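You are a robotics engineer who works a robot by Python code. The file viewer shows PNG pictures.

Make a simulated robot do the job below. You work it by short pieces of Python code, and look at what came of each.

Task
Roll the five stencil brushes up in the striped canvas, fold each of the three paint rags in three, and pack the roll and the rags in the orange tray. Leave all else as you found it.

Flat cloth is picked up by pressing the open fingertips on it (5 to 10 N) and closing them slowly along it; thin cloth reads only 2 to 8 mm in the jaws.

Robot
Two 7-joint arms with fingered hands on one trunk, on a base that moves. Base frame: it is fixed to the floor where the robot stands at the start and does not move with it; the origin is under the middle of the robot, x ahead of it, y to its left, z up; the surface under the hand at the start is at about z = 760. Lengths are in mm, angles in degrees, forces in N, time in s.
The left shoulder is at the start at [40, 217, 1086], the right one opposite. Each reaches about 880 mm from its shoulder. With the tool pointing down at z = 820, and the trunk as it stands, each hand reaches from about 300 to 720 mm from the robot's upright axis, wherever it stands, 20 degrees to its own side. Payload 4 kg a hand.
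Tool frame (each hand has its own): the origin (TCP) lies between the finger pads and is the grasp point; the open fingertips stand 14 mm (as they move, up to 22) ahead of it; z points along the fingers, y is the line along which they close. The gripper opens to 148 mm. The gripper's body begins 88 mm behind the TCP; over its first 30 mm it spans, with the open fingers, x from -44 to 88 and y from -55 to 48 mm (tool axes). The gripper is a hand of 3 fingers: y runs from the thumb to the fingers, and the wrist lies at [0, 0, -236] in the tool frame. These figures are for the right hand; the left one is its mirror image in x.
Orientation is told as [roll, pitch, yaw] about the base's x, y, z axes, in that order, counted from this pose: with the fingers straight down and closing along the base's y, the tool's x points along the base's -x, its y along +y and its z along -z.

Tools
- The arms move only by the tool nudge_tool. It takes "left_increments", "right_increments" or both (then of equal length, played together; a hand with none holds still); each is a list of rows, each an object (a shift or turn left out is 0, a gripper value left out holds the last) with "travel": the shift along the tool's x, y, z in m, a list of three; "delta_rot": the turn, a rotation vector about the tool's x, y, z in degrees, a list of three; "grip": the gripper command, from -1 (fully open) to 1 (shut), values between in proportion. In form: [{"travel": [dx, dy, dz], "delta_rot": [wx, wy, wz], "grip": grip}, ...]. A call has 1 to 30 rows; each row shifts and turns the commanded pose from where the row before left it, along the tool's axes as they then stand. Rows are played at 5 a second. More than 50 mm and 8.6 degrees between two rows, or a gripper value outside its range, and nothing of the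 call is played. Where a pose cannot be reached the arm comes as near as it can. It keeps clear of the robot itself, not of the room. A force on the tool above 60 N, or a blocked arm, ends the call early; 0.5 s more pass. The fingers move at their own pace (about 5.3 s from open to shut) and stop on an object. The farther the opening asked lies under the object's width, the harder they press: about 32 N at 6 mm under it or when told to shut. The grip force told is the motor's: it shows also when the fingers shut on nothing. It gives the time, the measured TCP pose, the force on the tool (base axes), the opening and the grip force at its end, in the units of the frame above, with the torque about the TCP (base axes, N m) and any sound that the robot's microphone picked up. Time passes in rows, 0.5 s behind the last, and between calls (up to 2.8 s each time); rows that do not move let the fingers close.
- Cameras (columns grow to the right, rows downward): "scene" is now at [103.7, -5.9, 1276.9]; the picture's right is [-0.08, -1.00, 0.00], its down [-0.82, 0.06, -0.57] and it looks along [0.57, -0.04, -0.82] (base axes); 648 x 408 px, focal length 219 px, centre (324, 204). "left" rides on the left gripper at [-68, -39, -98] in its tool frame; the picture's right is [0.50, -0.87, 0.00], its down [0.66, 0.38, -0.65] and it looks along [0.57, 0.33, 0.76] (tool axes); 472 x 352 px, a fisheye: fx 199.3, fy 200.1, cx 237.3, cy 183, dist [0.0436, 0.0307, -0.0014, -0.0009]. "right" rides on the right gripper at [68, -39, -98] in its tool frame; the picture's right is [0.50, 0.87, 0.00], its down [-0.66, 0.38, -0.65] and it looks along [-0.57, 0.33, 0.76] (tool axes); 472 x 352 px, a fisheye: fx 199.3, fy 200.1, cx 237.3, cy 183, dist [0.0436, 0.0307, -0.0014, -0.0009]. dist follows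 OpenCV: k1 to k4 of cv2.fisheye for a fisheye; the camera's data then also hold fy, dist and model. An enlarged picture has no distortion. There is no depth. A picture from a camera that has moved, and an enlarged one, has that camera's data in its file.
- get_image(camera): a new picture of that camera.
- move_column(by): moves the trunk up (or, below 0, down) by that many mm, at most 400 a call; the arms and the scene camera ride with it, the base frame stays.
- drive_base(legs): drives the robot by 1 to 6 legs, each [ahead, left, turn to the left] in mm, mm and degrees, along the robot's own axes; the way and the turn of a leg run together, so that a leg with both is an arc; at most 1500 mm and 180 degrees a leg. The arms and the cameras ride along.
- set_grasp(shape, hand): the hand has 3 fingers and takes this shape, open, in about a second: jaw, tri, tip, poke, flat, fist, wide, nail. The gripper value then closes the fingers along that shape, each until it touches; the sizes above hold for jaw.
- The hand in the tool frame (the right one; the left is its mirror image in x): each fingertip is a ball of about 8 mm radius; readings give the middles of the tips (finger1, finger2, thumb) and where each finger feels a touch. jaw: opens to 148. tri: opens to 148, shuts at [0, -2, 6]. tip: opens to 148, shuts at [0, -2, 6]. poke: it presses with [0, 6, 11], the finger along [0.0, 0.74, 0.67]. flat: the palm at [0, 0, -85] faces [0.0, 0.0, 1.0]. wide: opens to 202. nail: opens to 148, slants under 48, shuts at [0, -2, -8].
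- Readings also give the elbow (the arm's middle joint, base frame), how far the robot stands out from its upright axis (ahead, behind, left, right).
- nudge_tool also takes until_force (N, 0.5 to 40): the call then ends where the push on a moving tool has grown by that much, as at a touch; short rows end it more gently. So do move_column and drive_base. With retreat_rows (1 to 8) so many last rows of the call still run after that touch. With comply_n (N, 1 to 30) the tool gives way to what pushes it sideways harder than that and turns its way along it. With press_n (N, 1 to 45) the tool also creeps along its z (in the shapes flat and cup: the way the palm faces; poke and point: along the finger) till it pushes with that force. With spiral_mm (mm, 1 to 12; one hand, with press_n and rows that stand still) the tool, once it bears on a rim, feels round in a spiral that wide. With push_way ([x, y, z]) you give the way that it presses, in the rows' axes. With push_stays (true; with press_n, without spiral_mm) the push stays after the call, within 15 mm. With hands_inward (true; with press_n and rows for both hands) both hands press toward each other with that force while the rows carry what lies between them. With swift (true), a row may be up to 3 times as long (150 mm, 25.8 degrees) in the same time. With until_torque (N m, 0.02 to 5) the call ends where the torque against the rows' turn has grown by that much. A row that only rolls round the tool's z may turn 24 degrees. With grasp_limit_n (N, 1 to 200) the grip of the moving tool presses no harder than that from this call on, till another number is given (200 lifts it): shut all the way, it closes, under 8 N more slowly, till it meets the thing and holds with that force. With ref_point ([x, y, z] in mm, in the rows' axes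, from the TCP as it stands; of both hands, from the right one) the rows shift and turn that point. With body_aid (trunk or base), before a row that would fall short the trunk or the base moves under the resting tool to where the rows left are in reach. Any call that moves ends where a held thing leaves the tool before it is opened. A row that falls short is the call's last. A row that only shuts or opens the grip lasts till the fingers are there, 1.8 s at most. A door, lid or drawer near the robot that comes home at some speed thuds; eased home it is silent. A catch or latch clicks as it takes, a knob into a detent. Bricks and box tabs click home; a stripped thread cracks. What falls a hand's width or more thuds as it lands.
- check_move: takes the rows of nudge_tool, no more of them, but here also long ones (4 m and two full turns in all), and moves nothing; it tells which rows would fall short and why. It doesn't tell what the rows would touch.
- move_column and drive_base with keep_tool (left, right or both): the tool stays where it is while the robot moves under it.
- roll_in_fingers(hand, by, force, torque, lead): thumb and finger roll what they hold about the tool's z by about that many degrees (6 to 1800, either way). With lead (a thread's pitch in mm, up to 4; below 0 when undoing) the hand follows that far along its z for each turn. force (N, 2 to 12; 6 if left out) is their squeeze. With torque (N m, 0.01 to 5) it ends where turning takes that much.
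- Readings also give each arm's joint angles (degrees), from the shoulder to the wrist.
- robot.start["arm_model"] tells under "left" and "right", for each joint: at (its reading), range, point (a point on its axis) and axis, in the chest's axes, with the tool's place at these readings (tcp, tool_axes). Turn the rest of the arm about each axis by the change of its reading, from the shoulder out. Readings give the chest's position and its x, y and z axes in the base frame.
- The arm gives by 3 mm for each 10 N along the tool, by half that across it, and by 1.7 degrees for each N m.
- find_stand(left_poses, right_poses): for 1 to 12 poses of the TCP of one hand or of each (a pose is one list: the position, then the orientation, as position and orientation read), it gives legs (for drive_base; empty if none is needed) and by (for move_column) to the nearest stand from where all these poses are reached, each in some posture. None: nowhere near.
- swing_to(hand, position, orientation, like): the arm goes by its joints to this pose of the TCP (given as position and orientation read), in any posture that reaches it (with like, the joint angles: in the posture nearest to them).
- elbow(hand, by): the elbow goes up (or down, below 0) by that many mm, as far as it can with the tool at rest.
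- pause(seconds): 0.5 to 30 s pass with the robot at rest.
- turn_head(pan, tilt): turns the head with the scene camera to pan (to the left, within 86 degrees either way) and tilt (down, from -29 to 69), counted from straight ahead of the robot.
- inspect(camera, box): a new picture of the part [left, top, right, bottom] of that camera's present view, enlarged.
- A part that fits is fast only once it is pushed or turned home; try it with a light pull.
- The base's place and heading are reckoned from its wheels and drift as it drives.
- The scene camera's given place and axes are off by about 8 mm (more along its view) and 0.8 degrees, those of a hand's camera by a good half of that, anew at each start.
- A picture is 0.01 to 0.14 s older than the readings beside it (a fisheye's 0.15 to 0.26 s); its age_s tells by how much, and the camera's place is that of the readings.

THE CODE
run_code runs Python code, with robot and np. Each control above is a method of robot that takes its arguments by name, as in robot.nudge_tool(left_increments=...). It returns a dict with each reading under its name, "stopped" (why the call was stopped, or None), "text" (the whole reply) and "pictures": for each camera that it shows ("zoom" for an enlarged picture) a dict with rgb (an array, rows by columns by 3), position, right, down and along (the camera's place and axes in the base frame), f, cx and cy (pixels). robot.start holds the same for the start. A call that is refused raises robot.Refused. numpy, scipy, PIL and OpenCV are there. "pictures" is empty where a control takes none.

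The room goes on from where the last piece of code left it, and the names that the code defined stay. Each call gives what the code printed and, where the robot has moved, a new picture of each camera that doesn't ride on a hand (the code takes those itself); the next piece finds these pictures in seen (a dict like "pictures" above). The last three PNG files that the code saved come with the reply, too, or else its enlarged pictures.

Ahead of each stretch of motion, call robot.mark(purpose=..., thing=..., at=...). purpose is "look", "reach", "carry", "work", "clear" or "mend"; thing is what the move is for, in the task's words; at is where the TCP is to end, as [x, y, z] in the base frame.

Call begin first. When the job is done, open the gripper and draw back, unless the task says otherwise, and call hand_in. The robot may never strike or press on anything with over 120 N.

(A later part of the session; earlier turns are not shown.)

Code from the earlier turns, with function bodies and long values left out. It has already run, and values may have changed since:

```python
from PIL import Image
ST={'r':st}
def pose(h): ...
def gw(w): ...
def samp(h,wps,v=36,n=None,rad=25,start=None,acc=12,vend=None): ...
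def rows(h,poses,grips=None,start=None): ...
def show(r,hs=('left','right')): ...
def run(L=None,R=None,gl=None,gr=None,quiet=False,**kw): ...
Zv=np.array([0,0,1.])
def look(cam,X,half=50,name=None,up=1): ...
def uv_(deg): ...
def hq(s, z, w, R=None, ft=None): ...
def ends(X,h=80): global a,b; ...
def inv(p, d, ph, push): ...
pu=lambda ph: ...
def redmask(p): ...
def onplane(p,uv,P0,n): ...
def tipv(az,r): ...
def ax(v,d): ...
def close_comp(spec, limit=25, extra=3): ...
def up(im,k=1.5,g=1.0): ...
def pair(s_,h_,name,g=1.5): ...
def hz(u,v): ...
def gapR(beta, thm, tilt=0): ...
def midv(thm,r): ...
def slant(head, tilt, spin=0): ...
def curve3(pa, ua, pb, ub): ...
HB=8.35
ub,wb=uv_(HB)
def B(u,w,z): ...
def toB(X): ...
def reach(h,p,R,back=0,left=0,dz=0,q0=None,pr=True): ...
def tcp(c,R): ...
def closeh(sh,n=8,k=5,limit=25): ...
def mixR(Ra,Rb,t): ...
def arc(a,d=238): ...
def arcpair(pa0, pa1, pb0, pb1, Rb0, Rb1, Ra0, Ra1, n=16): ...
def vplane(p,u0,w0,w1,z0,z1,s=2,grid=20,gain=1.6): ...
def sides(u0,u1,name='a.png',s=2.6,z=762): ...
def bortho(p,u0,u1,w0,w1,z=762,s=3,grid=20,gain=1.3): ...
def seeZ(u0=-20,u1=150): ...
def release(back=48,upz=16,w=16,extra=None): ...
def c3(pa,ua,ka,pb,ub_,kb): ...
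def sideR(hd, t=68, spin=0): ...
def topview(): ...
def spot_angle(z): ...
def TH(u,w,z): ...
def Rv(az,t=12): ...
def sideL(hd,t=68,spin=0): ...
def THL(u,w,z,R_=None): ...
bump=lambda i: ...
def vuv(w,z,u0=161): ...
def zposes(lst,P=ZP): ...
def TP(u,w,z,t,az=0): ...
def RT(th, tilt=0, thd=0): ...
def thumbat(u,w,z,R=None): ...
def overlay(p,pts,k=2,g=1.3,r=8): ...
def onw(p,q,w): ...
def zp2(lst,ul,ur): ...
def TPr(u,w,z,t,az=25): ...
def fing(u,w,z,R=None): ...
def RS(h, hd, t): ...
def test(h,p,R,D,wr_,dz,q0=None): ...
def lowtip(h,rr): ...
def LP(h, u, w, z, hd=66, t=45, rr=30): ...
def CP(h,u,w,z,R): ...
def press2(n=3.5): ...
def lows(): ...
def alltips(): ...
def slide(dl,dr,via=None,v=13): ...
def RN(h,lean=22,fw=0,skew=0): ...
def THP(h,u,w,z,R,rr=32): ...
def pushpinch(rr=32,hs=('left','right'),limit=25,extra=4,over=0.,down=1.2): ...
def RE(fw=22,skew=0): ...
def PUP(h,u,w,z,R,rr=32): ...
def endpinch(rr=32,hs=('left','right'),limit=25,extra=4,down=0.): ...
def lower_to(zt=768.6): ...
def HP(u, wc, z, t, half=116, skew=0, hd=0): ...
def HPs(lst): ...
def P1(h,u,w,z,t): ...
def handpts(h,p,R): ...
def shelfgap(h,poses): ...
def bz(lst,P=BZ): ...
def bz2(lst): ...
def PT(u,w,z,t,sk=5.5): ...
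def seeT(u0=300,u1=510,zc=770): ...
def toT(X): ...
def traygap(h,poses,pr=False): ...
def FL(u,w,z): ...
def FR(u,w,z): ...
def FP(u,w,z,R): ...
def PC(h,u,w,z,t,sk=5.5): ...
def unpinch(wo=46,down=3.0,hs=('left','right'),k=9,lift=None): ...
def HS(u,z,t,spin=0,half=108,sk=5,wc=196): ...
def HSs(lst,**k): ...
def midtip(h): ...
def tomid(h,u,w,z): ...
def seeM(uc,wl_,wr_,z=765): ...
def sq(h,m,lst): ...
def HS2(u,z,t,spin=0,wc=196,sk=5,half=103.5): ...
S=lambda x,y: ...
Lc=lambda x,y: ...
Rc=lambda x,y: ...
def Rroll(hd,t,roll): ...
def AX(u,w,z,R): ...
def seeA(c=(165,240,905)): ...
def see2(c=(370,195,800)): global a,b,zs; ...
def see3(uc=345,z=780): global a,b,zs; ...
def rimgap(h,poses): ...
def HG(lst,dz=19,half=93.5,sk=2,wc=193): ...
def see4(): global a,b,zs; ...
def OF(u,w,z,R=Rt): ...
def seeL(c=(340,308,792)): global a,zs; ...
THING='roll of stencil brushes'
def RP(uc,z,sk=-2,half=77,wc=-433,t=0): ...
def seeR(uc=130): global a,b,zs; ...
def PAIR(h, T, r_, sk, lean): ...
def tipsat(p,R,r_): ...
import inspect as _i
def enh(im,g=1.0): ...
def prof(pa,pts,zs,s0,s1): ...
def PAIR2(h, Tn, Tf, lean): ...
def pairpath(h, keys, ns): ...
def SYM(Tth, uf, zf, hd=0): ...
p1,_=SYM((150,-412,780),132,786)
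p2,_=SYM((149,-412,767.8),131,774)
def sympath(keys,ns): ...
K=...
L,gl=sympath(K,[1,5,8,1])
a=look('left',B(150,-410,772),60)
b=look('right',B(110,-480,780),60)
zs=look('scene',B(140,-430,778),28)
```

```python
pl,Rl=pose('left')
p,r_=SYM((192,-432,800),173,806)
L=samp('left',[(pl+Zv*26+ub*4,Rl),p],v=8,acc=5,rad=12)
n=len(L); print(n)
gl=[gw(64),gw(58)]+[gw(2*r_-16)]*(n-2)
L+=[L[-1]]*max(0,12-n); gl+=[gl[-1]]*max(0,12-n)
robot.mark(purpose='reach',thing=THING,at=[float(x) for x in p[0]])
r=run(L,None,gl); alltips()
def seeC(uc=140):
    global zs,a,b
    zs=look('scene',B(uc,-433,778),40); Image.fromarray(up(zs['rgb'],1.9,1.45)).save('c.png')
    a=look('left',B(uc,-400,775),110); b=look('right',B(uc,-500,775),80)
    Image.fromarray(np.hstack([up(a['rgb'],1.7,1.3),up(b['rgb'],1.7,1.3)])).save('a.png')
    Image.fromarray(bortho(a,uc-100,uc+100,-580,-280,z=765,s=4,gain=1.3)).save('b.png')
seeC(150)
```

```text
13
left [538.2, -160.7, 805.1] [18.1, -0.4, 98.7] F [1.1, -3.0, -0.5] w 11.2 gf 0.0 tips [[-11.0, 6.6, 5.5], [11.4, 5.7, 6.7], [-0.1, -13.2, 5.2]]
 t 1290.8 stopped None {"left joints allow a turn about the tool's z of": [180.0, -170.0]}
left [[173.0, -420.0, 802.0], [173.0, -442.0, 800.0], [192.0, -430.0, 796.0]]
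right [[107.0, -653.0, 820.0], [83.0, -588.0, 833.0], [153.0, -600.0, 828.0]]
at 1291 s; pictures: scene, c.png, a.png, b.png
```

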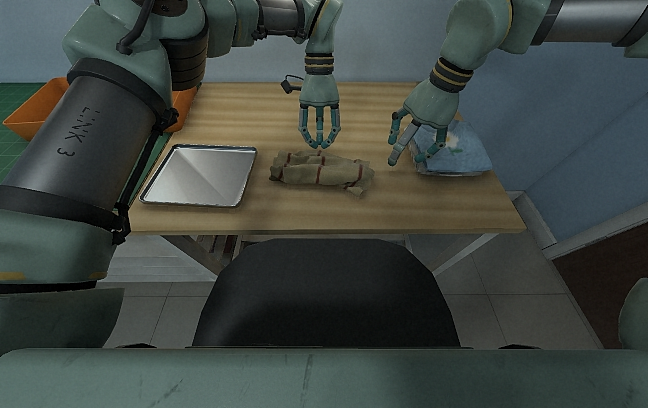

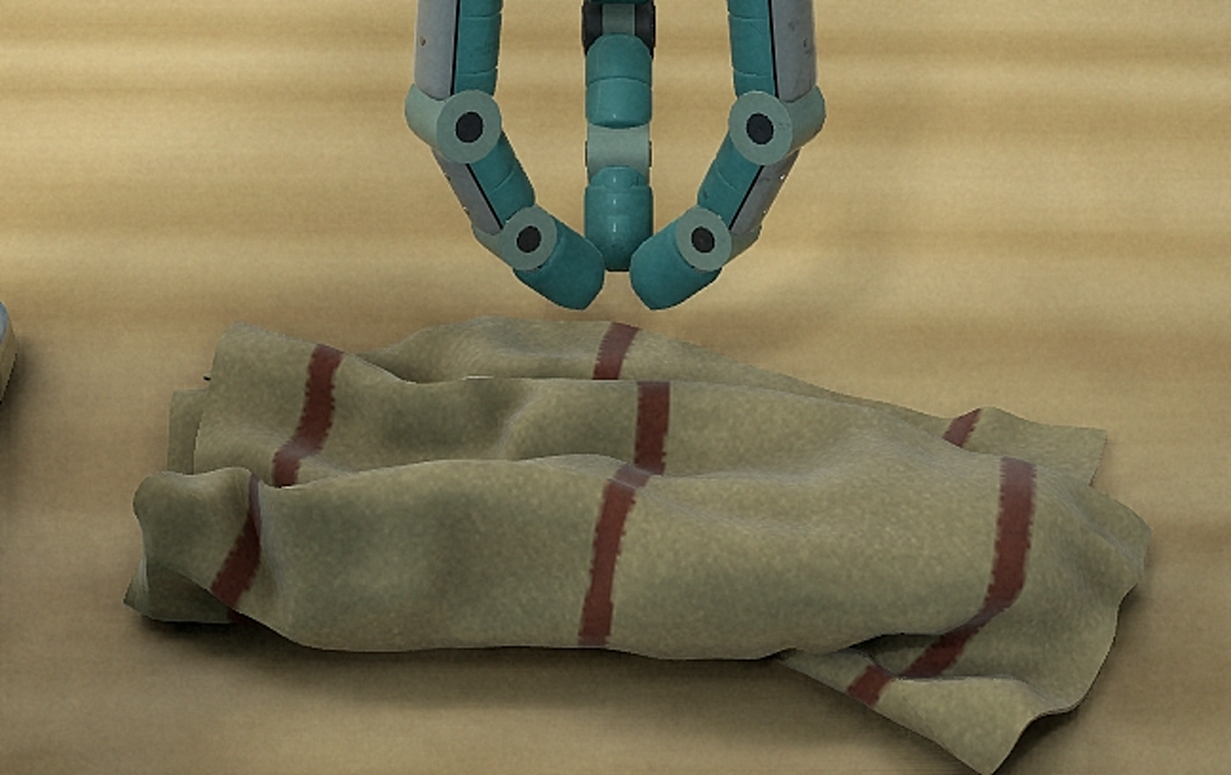

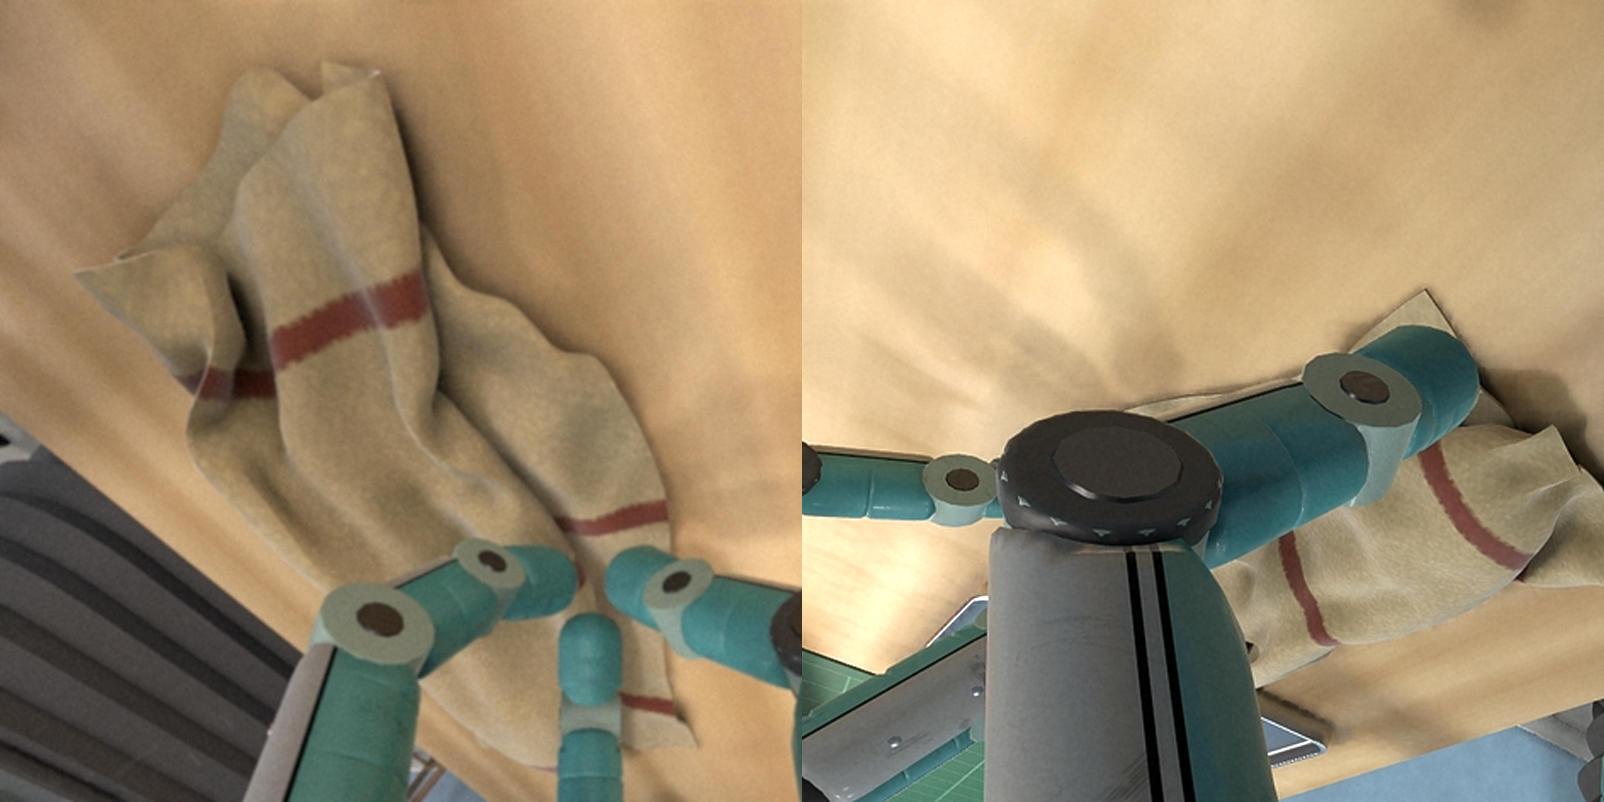

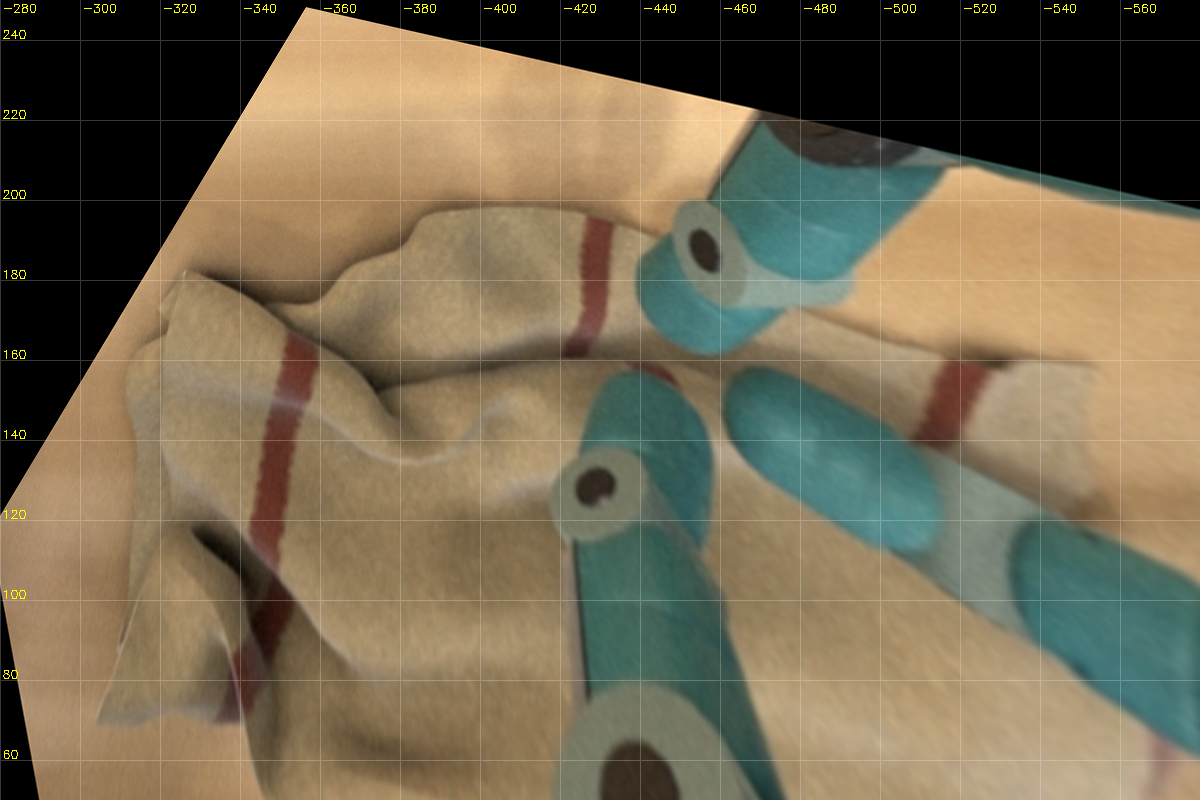

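```python
p2,_=SYM((189,-429,767.6),170,772)
L=samp('left',[p2],v=5,acc=2.5)
r=run(L,None,until_force=8); alltips()
if r['left_contact_force'][2]>1.5:
    # command frame: start from the pose that was asked for
    K=[((189,-429,767.6),170,772,0),((191,-429,766.6),168,771.3,0),((200,-429,766.4),152,770.8,0),((210,-429,766.4),138,770.8,0),((210,-429,766.4),138,770.8,0)]
    P,gl=sympath(K,[1,7,7,1])
    robot.mark(purpose='work',thing=THING,at=[float(x) for x in P[-1][0]])
    r=robot.nudge_tool(left_increments=rows('left',P,gl,start=p2 if not r['stopped'] else None)); ST['r']=r; show(r,['left']); alltips()
seeC(150)
```

```text
left [534.7, -160.4, 778.3] [13.2, 0.2, 98.2] F [1.4, -1.5, 3.5] w 11.2 gf 0.0 tips [[-11.0, 6.6, 5.5], [11.4, 5.7, 6.7], [-0.4, -11.9, 5.0]]
 t 1292.8 stopped None {"left joints allow a turn about the tool's z of": [190.0, -160.0]}
left [[170.0, -419.0, 774.0], [170.0, -441.0, 773.0], [188.0, -429.0, 771.0]]
right [[107.0, -654.0, 820.0], [83.0, -588.0, 833.0], [153.0, -601.0, 828.0]]
left [520.2, -162.1, 777.1] [3.3, 0.4, 98.4] F [1.6, -1.8, 3.0] w 64.0 gf 3.4 tips [[-29.5, 17.4, 3.6], [29.9, 16.8, 3.4], [-0.3, -39.5, 4.4]]
 t 1296.6 stopped None {"left joints allow a turn about the tool's z of": [210.0, -130.0]}
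left [[145.0, -400.0, 774.0], [146.0, -459.0, 775.0], [202.0, -429.0, 770.0]]
right [[107.0, -653.0, 820.0], [83.0, -588.0, 833.0], [153.0, -600.0, 828.0]]
at 1297 s; pictures: scene, c.png, a.png, b.png
```

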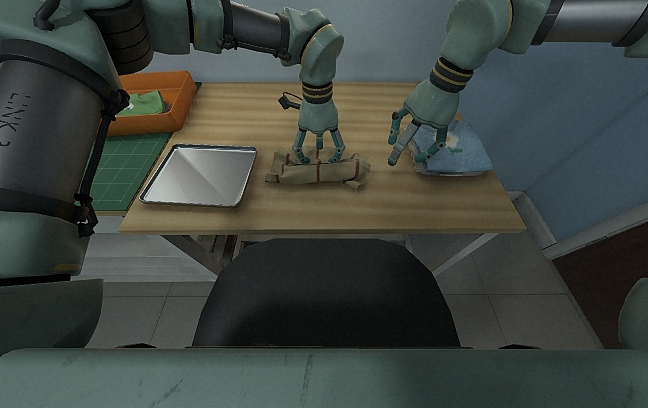

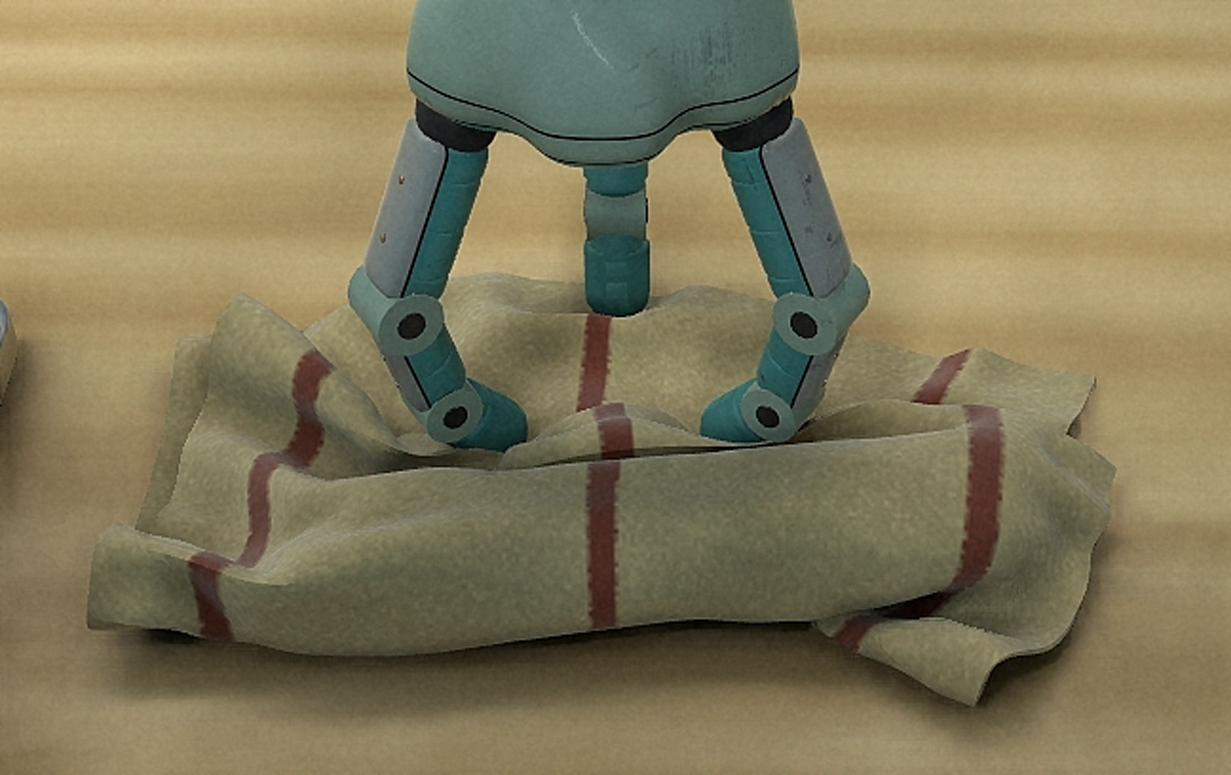

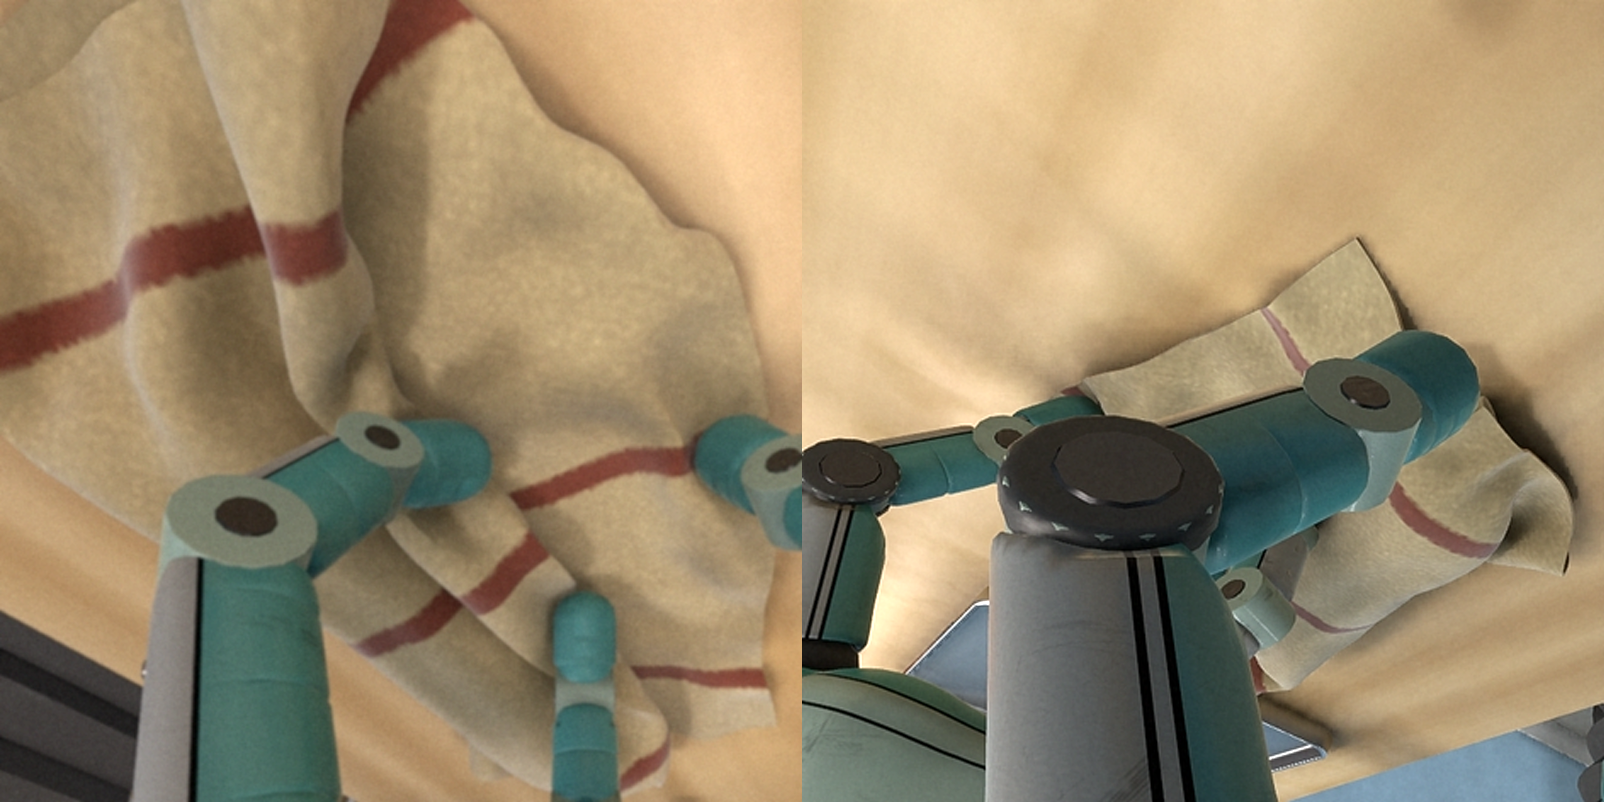

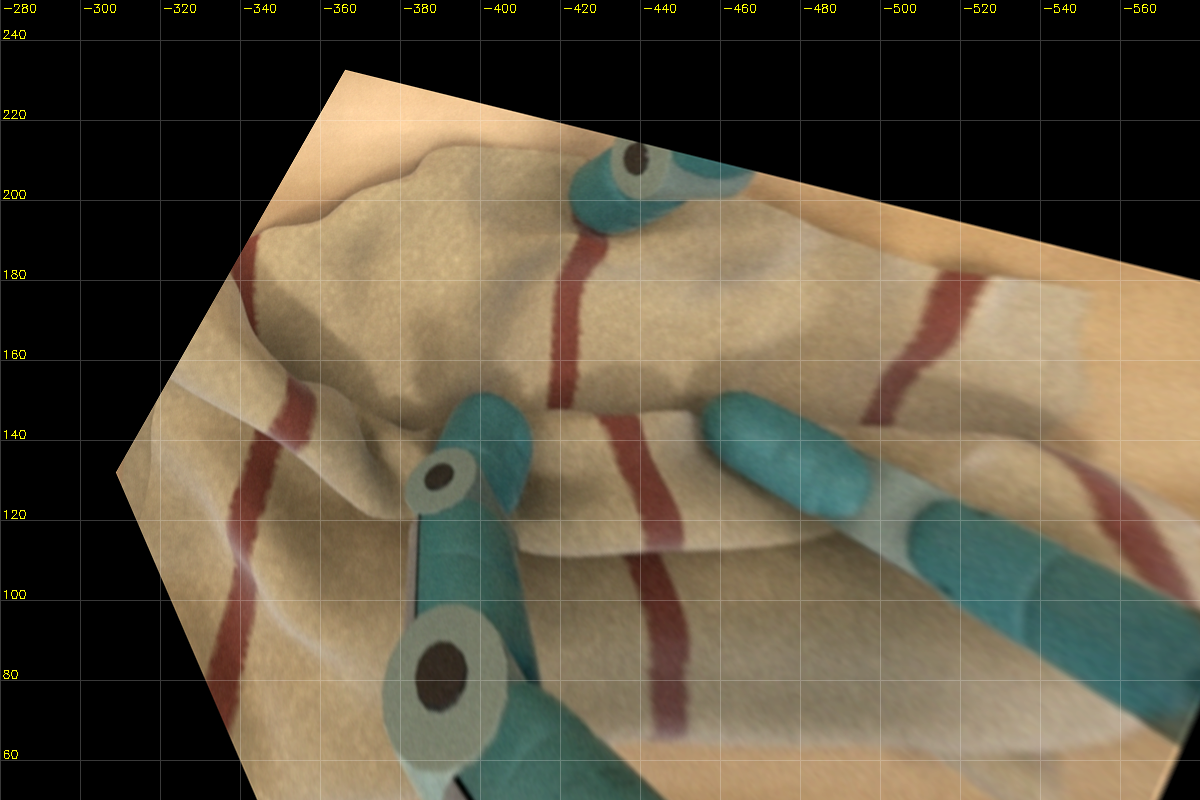

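```python
K=[((210,-429,766.4),138,770.8,0),((204,-429,766.6),148,773,0),((204,-429,767.0),178,781,0),((204,-429,767.0),178,781,0)]
PLc=P[-1]
P,gl=sympath(K,[3,8,4])
def SYF(Tf,r_,pit,hd=0):
    # middle between the two fingers at bench point Tf; thumb ahead and higher by pitch
    f,l=uv_(HB+hd); R=ax(l,-pit)@RT(hd,0,0)
    return (B(*Tf)-R@np.array([0,r_/2,6.]),R)
pr1=SYF((100,-440,825),30,32)
print(tipsat(*pr1,30),shelfgap('left',P))
pr,Rr=pose('right')
R=samp('right',[(B(95,-540,850),mixR(Rr,pr1[1],0.5)),pr1],n=len(P),v=22,rad=40)
def hgap(Pl,Pr):
    from scipy.spatial.distance import cdist
    return [round(cdist(np.array(handpts('left',*x)),np.array(handpts('right',*y))).min()) for x,y in zip(Pl,Pr)]
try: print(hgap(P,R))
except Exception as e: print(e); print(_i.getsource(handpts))
c=robot.check_move(left_increments=rows('left',P,gl,start=PLc),right_increments=rows('right',R,gw(44))); print(c['text'])
```

```text
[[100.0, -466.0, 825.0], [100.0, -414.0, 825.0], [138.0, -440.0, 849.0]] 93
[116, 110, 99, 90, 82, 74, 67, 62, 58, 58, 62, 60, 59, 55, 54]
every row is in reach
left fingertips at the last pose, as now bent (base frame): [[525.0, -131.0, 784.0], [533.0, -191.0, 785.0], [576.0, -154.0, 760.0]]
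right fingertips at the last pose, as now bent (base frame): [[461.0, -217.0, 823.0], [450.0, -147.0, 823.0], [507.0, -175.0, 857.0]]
at 1297 s; pictures: scene
```

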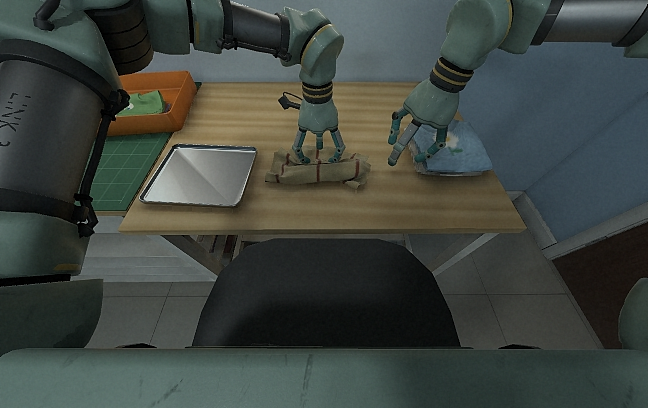

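```python
robot.mark(purpose='reach',thing=THING,at=[float(x) for x in pr1[0]])
r=robot.nudge_tool(left_increments=rows('left',P,gl,start=PLc),right_increments=rows('right',R,gw(44))); ST['r']=r; show(r); alltips()
PLc=P[-1]
def seeD(uc=130):
    global zs,a,b
    zs=look('scene',B(uc,-433,778),42); Image.fromarray(up(zs['rgb'],1.9,1.45)).save('c.png')
    a=look('left',B(uc,-400,775),110); b=look('right',B(uc,-450,775),120)
    Image.fromarray(np.hstack([up(a['rgb'],1.7,1.3),up(b['rgb'],1.7,1.3)])).save('a.png')
    Image.fromarray(np.hstack([bortho(a,uc-100,uc+100,-480,-280,z=768,s=3.5,gain=1.3),bortho(b,uc-100,uc+100,-600,-380,z=768,s=3.5,gain=1.3)])).save('b.png')
seeD()
```

```text
left [548.3, -158.9, 783.9] [27.4, 0.3, 98.4] F [0.4, -2.1, 5.2] w 21.6 gf 0.1 tips [[-17.2, 10.3, 6.0], [16.8, 9.6, 6.2], [-0.1, -18.2, 6.1]]
right [469.2, -181.9, 839.2] [-32.0, -0.3, 98.6] F [0.3, -2.6, 1.8] w 42.2 gf 0.1 tips [[26.1, 14.7, 6.1], [-26.0, 15.2, 5.2], [0.0, -30.2, 6.0]]
 t 1301.7 stopped None {"left joints allow a turn about the tool's z of": [140.0, 0.0], "right joints allow a turn about the tool's z of": [120.0, -80.0]}
left [[179.0, -413.0, 783.0], [179.0, -447.0, 783.0], [204.0, -430.0, 770.0]]
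right [[100.0, -468.0, 826.0], [99.0, -415.0, 827.0], [138.0, -441.0, 850.0]]
at 1302 s; pictures: scene, c.png, a.png, b.png
```

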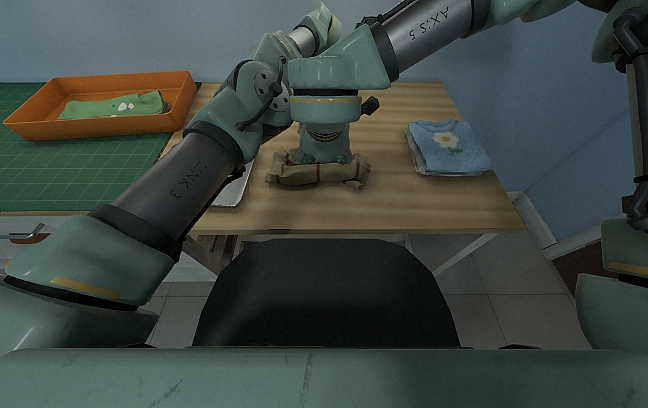

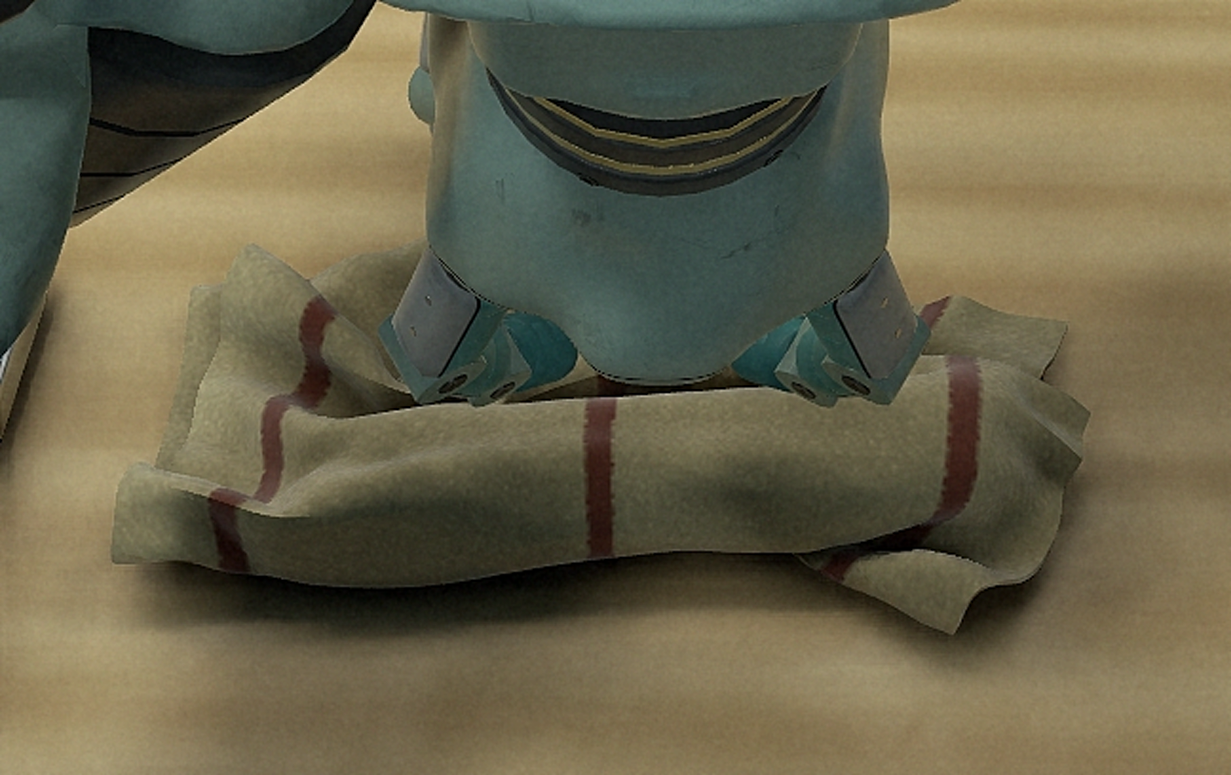

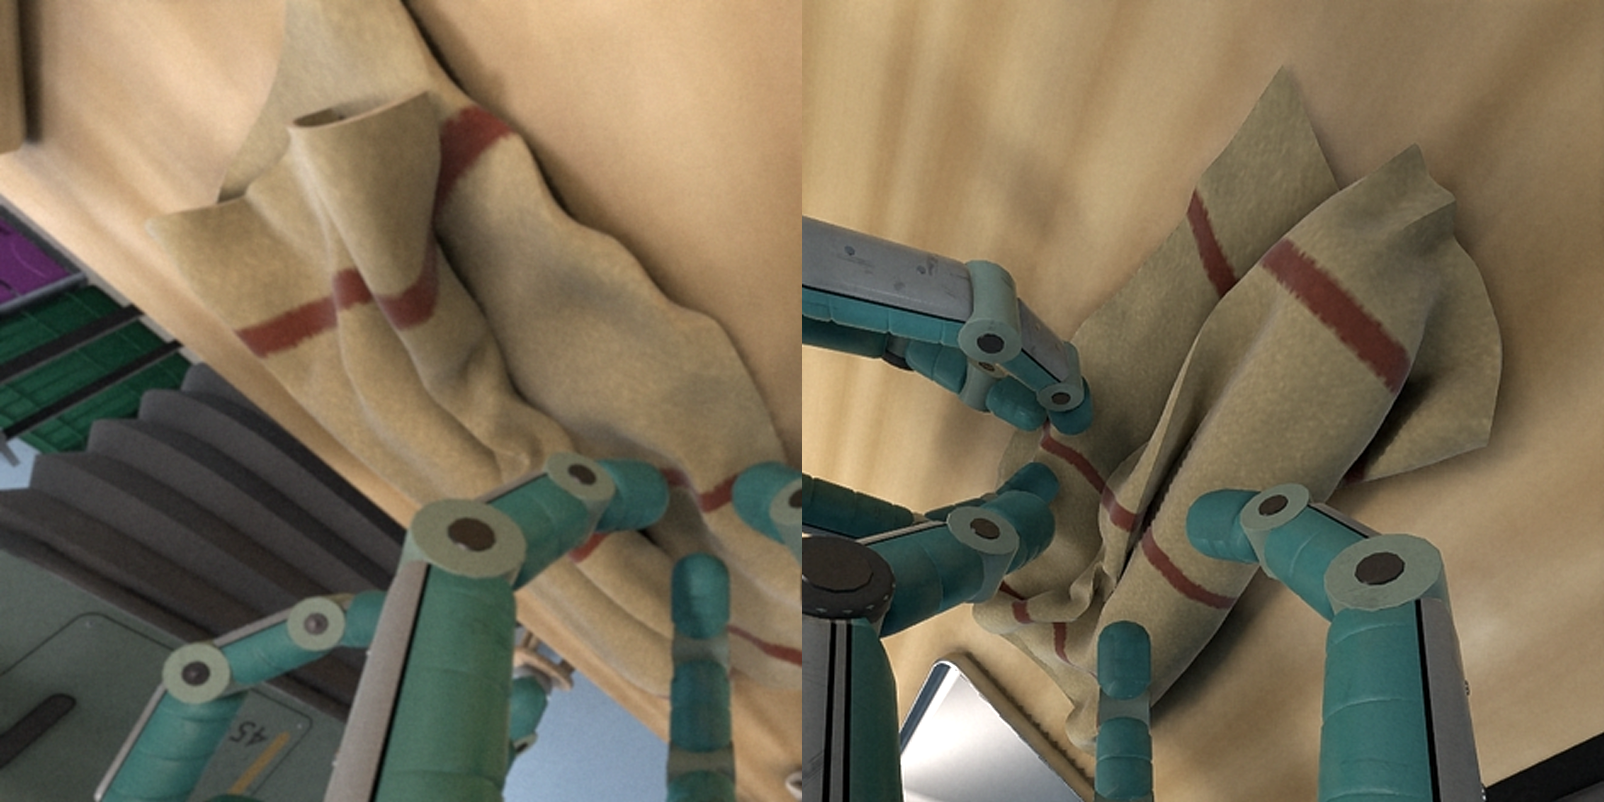

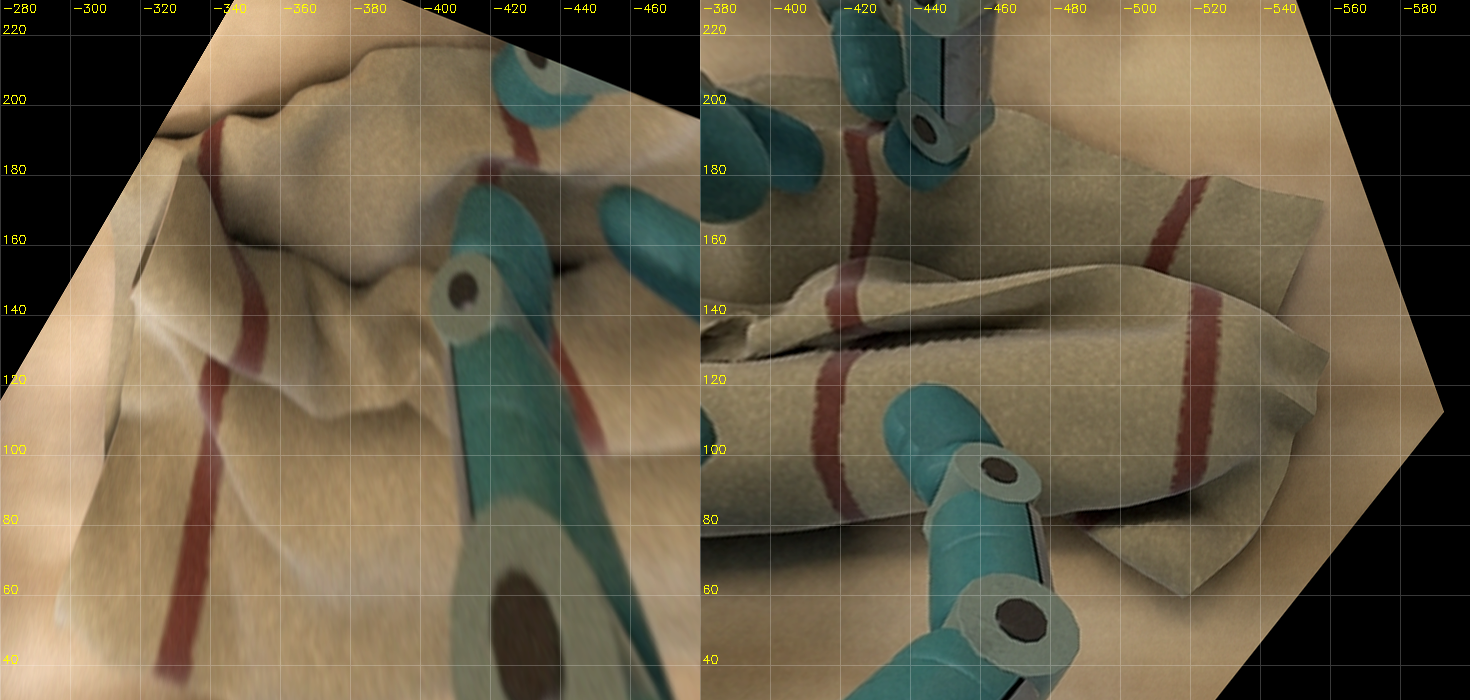

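```python
k0=SYF((116,-438,812),30,32); k1=SYF((113,-438,802),30,32)
robot.mark(purpose='work',thing=THING,at=[float(x) for x in SYF((62,-438,798),30,32)[0]])
R=samp('right',[k0,k1],v=4,acc=2.5,rad=4)
r=run(None,R,until_force=5); alltips()
zc=toB(pose('right')[0]+pose('right')[1]@np.array([0,15,6.]))
print(zc)
R=samp('right',[SYF((92,-438,zc[2]+0.5),30,32),SYF((70,-438,zc[2]-3),30,32)],v=5,acc=2.5,rad=4)
r=run(None,R,until_force=9); alltips()
seeD(115)
```

```text
right [473.6, -181.2, 835.1] [-32.0, -0.3, 98.6] F [0.5, -2.2, 2.0] w 42.2 gf 0.1 tips [[26.1, 14.7, 6.1], [-26.0, 15.2, 5.2], [0.0, -30.2, 6.0]]
 t 1302.9 stopped None {'right hand out of reach, approached as far as the arm can': 'row 4 (row 4: the arm would meet the other arm; short by 4.0 mm and 0.0 degrees)', "right joints allow a turn about the tool's z of": [120.0, -80.0]}
left [[178.0, -413.0, 783.0], [179.0, -447.0, 783.0], [205.0, -431.0, 771.0]]
right [[105.0, -467.0, 822.0], [103.0, -415.0, 823.0], [142.0, -441.0, 846.0]]
[ 104.16522246 -441.36480769  822.06310117]
right [473.7, -181.3, 835.1] [-32.0, -0.3, 98.6] F [0.3, -2.0, 2.0] w 42.2 gf 0.2 tips [[26.1, 14.7, 6.1], [-26.0, 15.2, 5.2], [0.0, -30.2, 6.0]]
 t 1303.6 stopped None {'right hand out of reach, approached as far as the arm can': 'row 2 (row 2: the arm would meet the other arm; short by 4.0 mm and 0.0 degrees)', "right joints allow a turn about the tool's z of": [120.0, -80.0]}
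left [[178.0, -413.0, 784.0], [179.0, -447.0, 783.0], [205.0, -431.0, 769.0]]
right [[105.0, -468.0, 822.0], [104.0, -415.0, 823.0], [143.0, -441.0, 846.0]]
at 1304 s; pictures: scene, c.png, a.png, b.png
```

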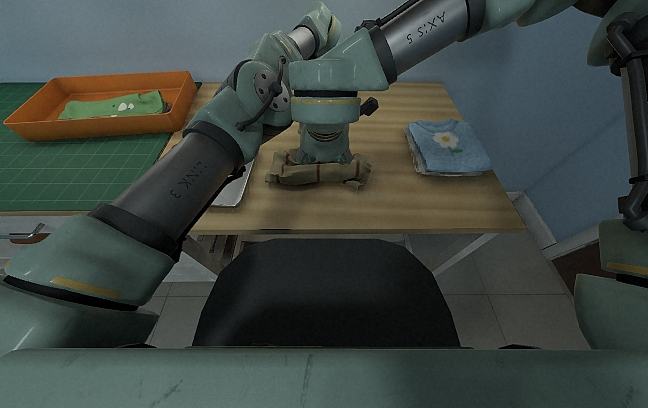

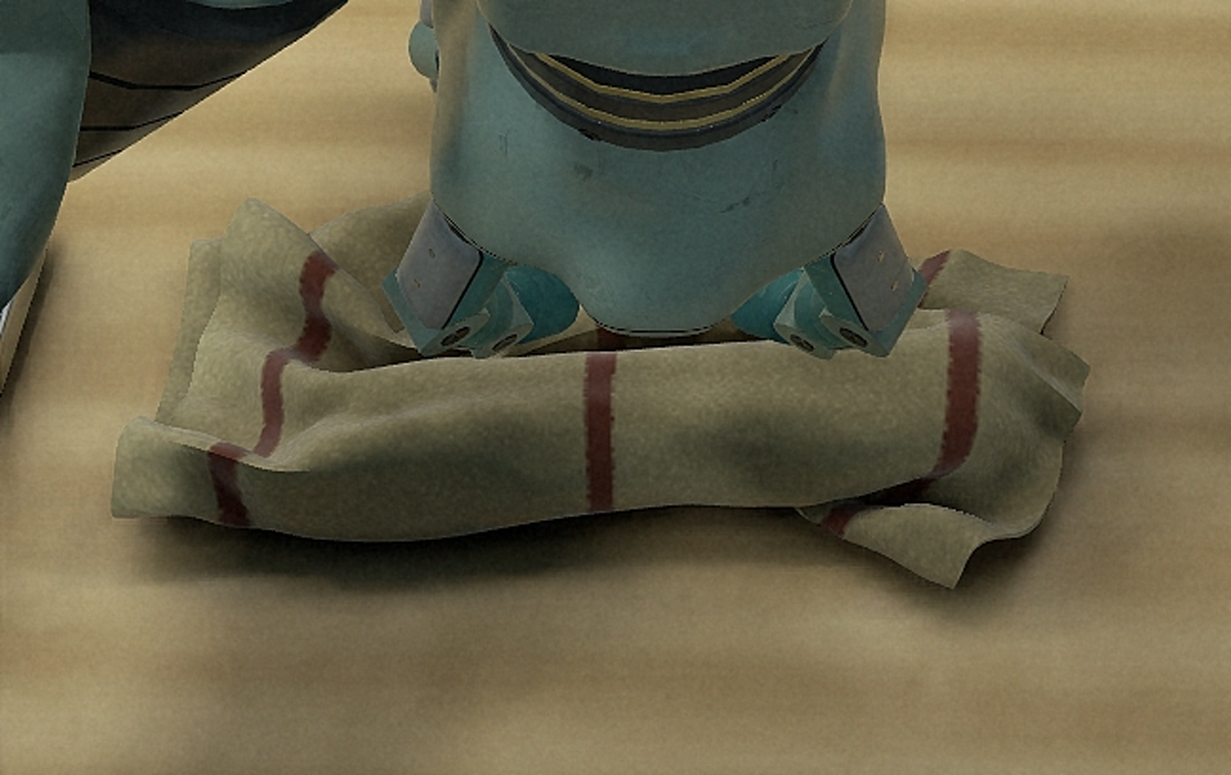

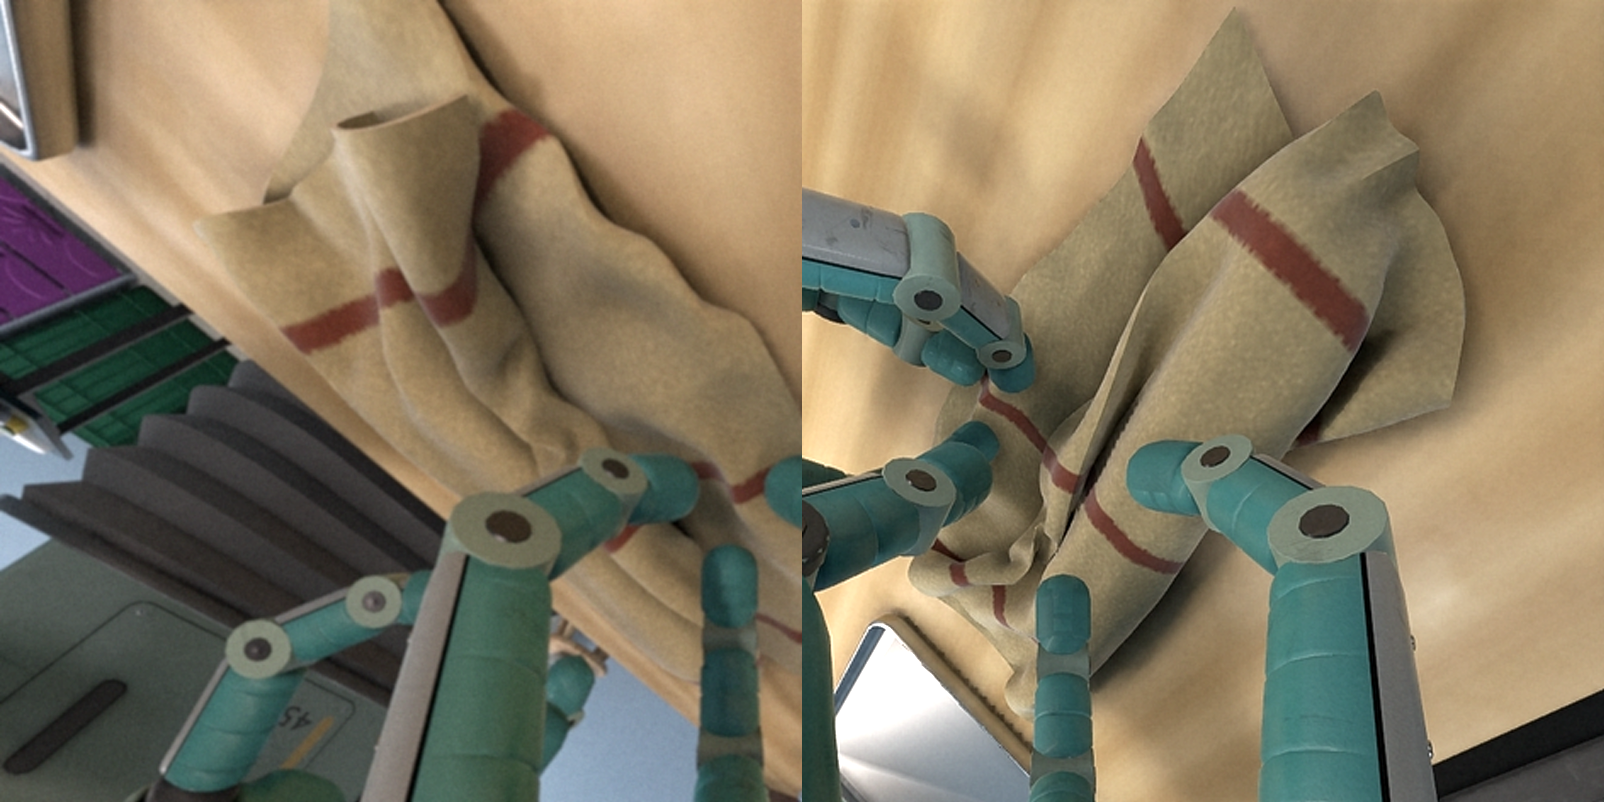

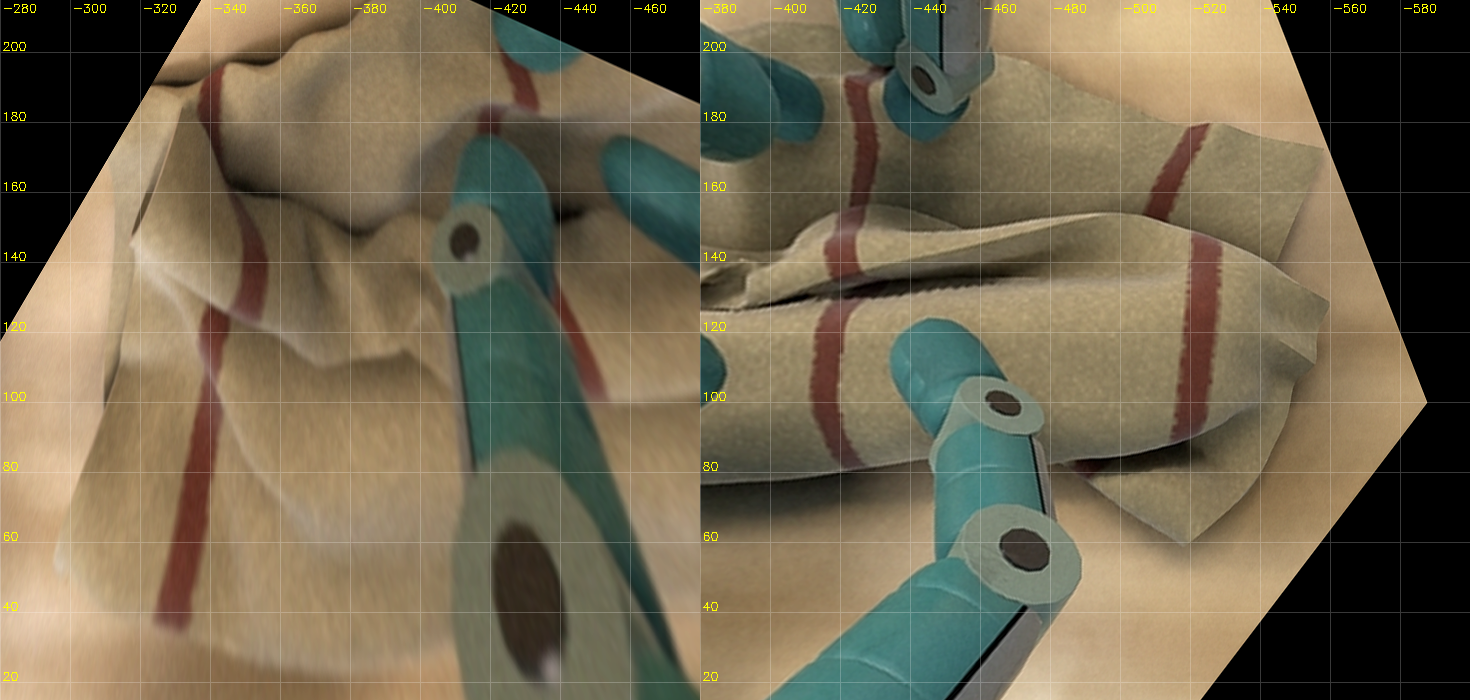

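```python
r=ST['r']; print(toB(np.array(r['left_elbow'])),toB(np.array(r['right_elbow'])),r['left_joint angles'],r['right_joint angles'])
def SYF2(Tf,r_,pit,lean):
    f,l=uv_(HB); R=ax(f,lean)@ax(l,-pit)@RT(0,0,0)
    return (B(*Tf)-R@np.array([0,r_/2,6.]),R)
for pit,lean,wc in [(32,10,-442),(25,10,-442),(25,15,-442),(32,0,-470),(20,0,-445)]:
    ks=[SYF2((114,wc,815),14,pit,lean),SYF2((113,wc,802),14,pit,lean),SYF2((60,wc,798),14,pit,lean)]
    c=robot.check_move(right_increments=rows('right',ks)); print(pit,lean,wc,np.round(toB(ks[0][0]-236*ks[0][1][:,2])),c['text'].split('\n')[0][:200])
```

```text
[  29.65918578 -341.93176615  992.        ] [   2.43266809 -692.69624088 1161.        ] [94.7, -15.1, -138.4, 10.9, -87.0, 144.8, -33.9] [120.5, 9.3, -112.8, 121.0, -128.3, 84.2, 90.0]
32 10 -442 [  -8. -478. 1021.] every row is in reach
25 10 -442 [  18. -481. 1034.] every row is in reach
25 15 -442 [  18. -500. 1030.] every row is in reach
32 0 -470 [  -8. -470. 1024.] every row is in reach
20 0 -445 [  38. -445. 1045.] every row is in reach
at 1304 s; pictures: scene
```

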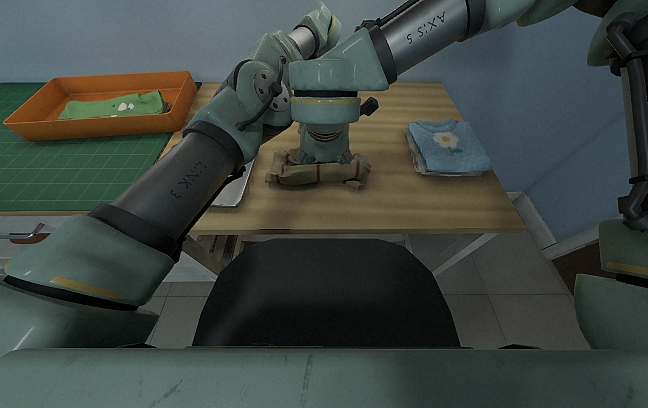

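```python
k0=SYF2((114,-450,814),20,30,6); k1=SYF2((113,-450,801),20,30,6)
R=samp('right',[k0,k1],v=5,acc=2.5,rad=4)
c=robot.check_move(right_increments=rows('right',R+[SYF2((60,-450,797),20,30,6)])); print(c['text'].split('\n')[0])
if 'every' in c['text']:
    r=run(None,R,None,gw(24),until_force=5); alltips()
    zc=toB(pose('right')[0]+pose('right')[1]@np.array([0,10,6.])); print(zc)
    R=samp('right',[SYF2((92,-450,zc[2]),20,30,6),SYF2((70,-450,zc[2]-3),20,30,6)],v=5,acc=2.5,rad=4)
    r=run(None,R,until_force=9); alltips()
seeD(115)
```

```text
every row is in reach
right [479.5, -190.2, 811.4] [-29.9, -6.1, 98.1] F [-0.1, -1.1, 1.6] w 23.2 gf 0.0 tips [[17.1, 10.3, 6.3], [-17.1, 9.9, 6.4], [-0.8, -20.6, 6.2]]
 t 1306.3 stopped None {"right joints allow a turn about the tool's z of": [110.0, -300.0]}
left [[179.0, -413.0, 783.0], [179.0, -447.0, 783.0], [205.0, -431.0, 770.0]]
right [[112.0, -467.0, 799.0], [113.0, -433.0, 803.0], [139.0, -451.0, 816.0]]
[ 112.56385098 -450.04563049  801.27141727]
right [437.2, -195.9, 808.8] [-29.9, -6.1, 98.1] F [0.0, -1.9, 0.8] w 23.2 gf 0.1 tips [[17.1, 10.3, 6.3], [-17.1, 9.9, 6.4], [-0.8, -20.6, 6.2]]
 t 1309.1 stopped None {"right joints allow a turn about the tool's z of": [110.0, -320.0]}
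left [[179.0, -413.0, 783.0], [179.0, -447.0, 783.0], [205.0, -431.0, 771.0]]
right [[70.0, -467.0, 796.0], [70.0, -433.0, 800.0], [97.0, -450.0, 814.0]]
at 1309 s; pictures: scene, c.png, a.png, b.png
```

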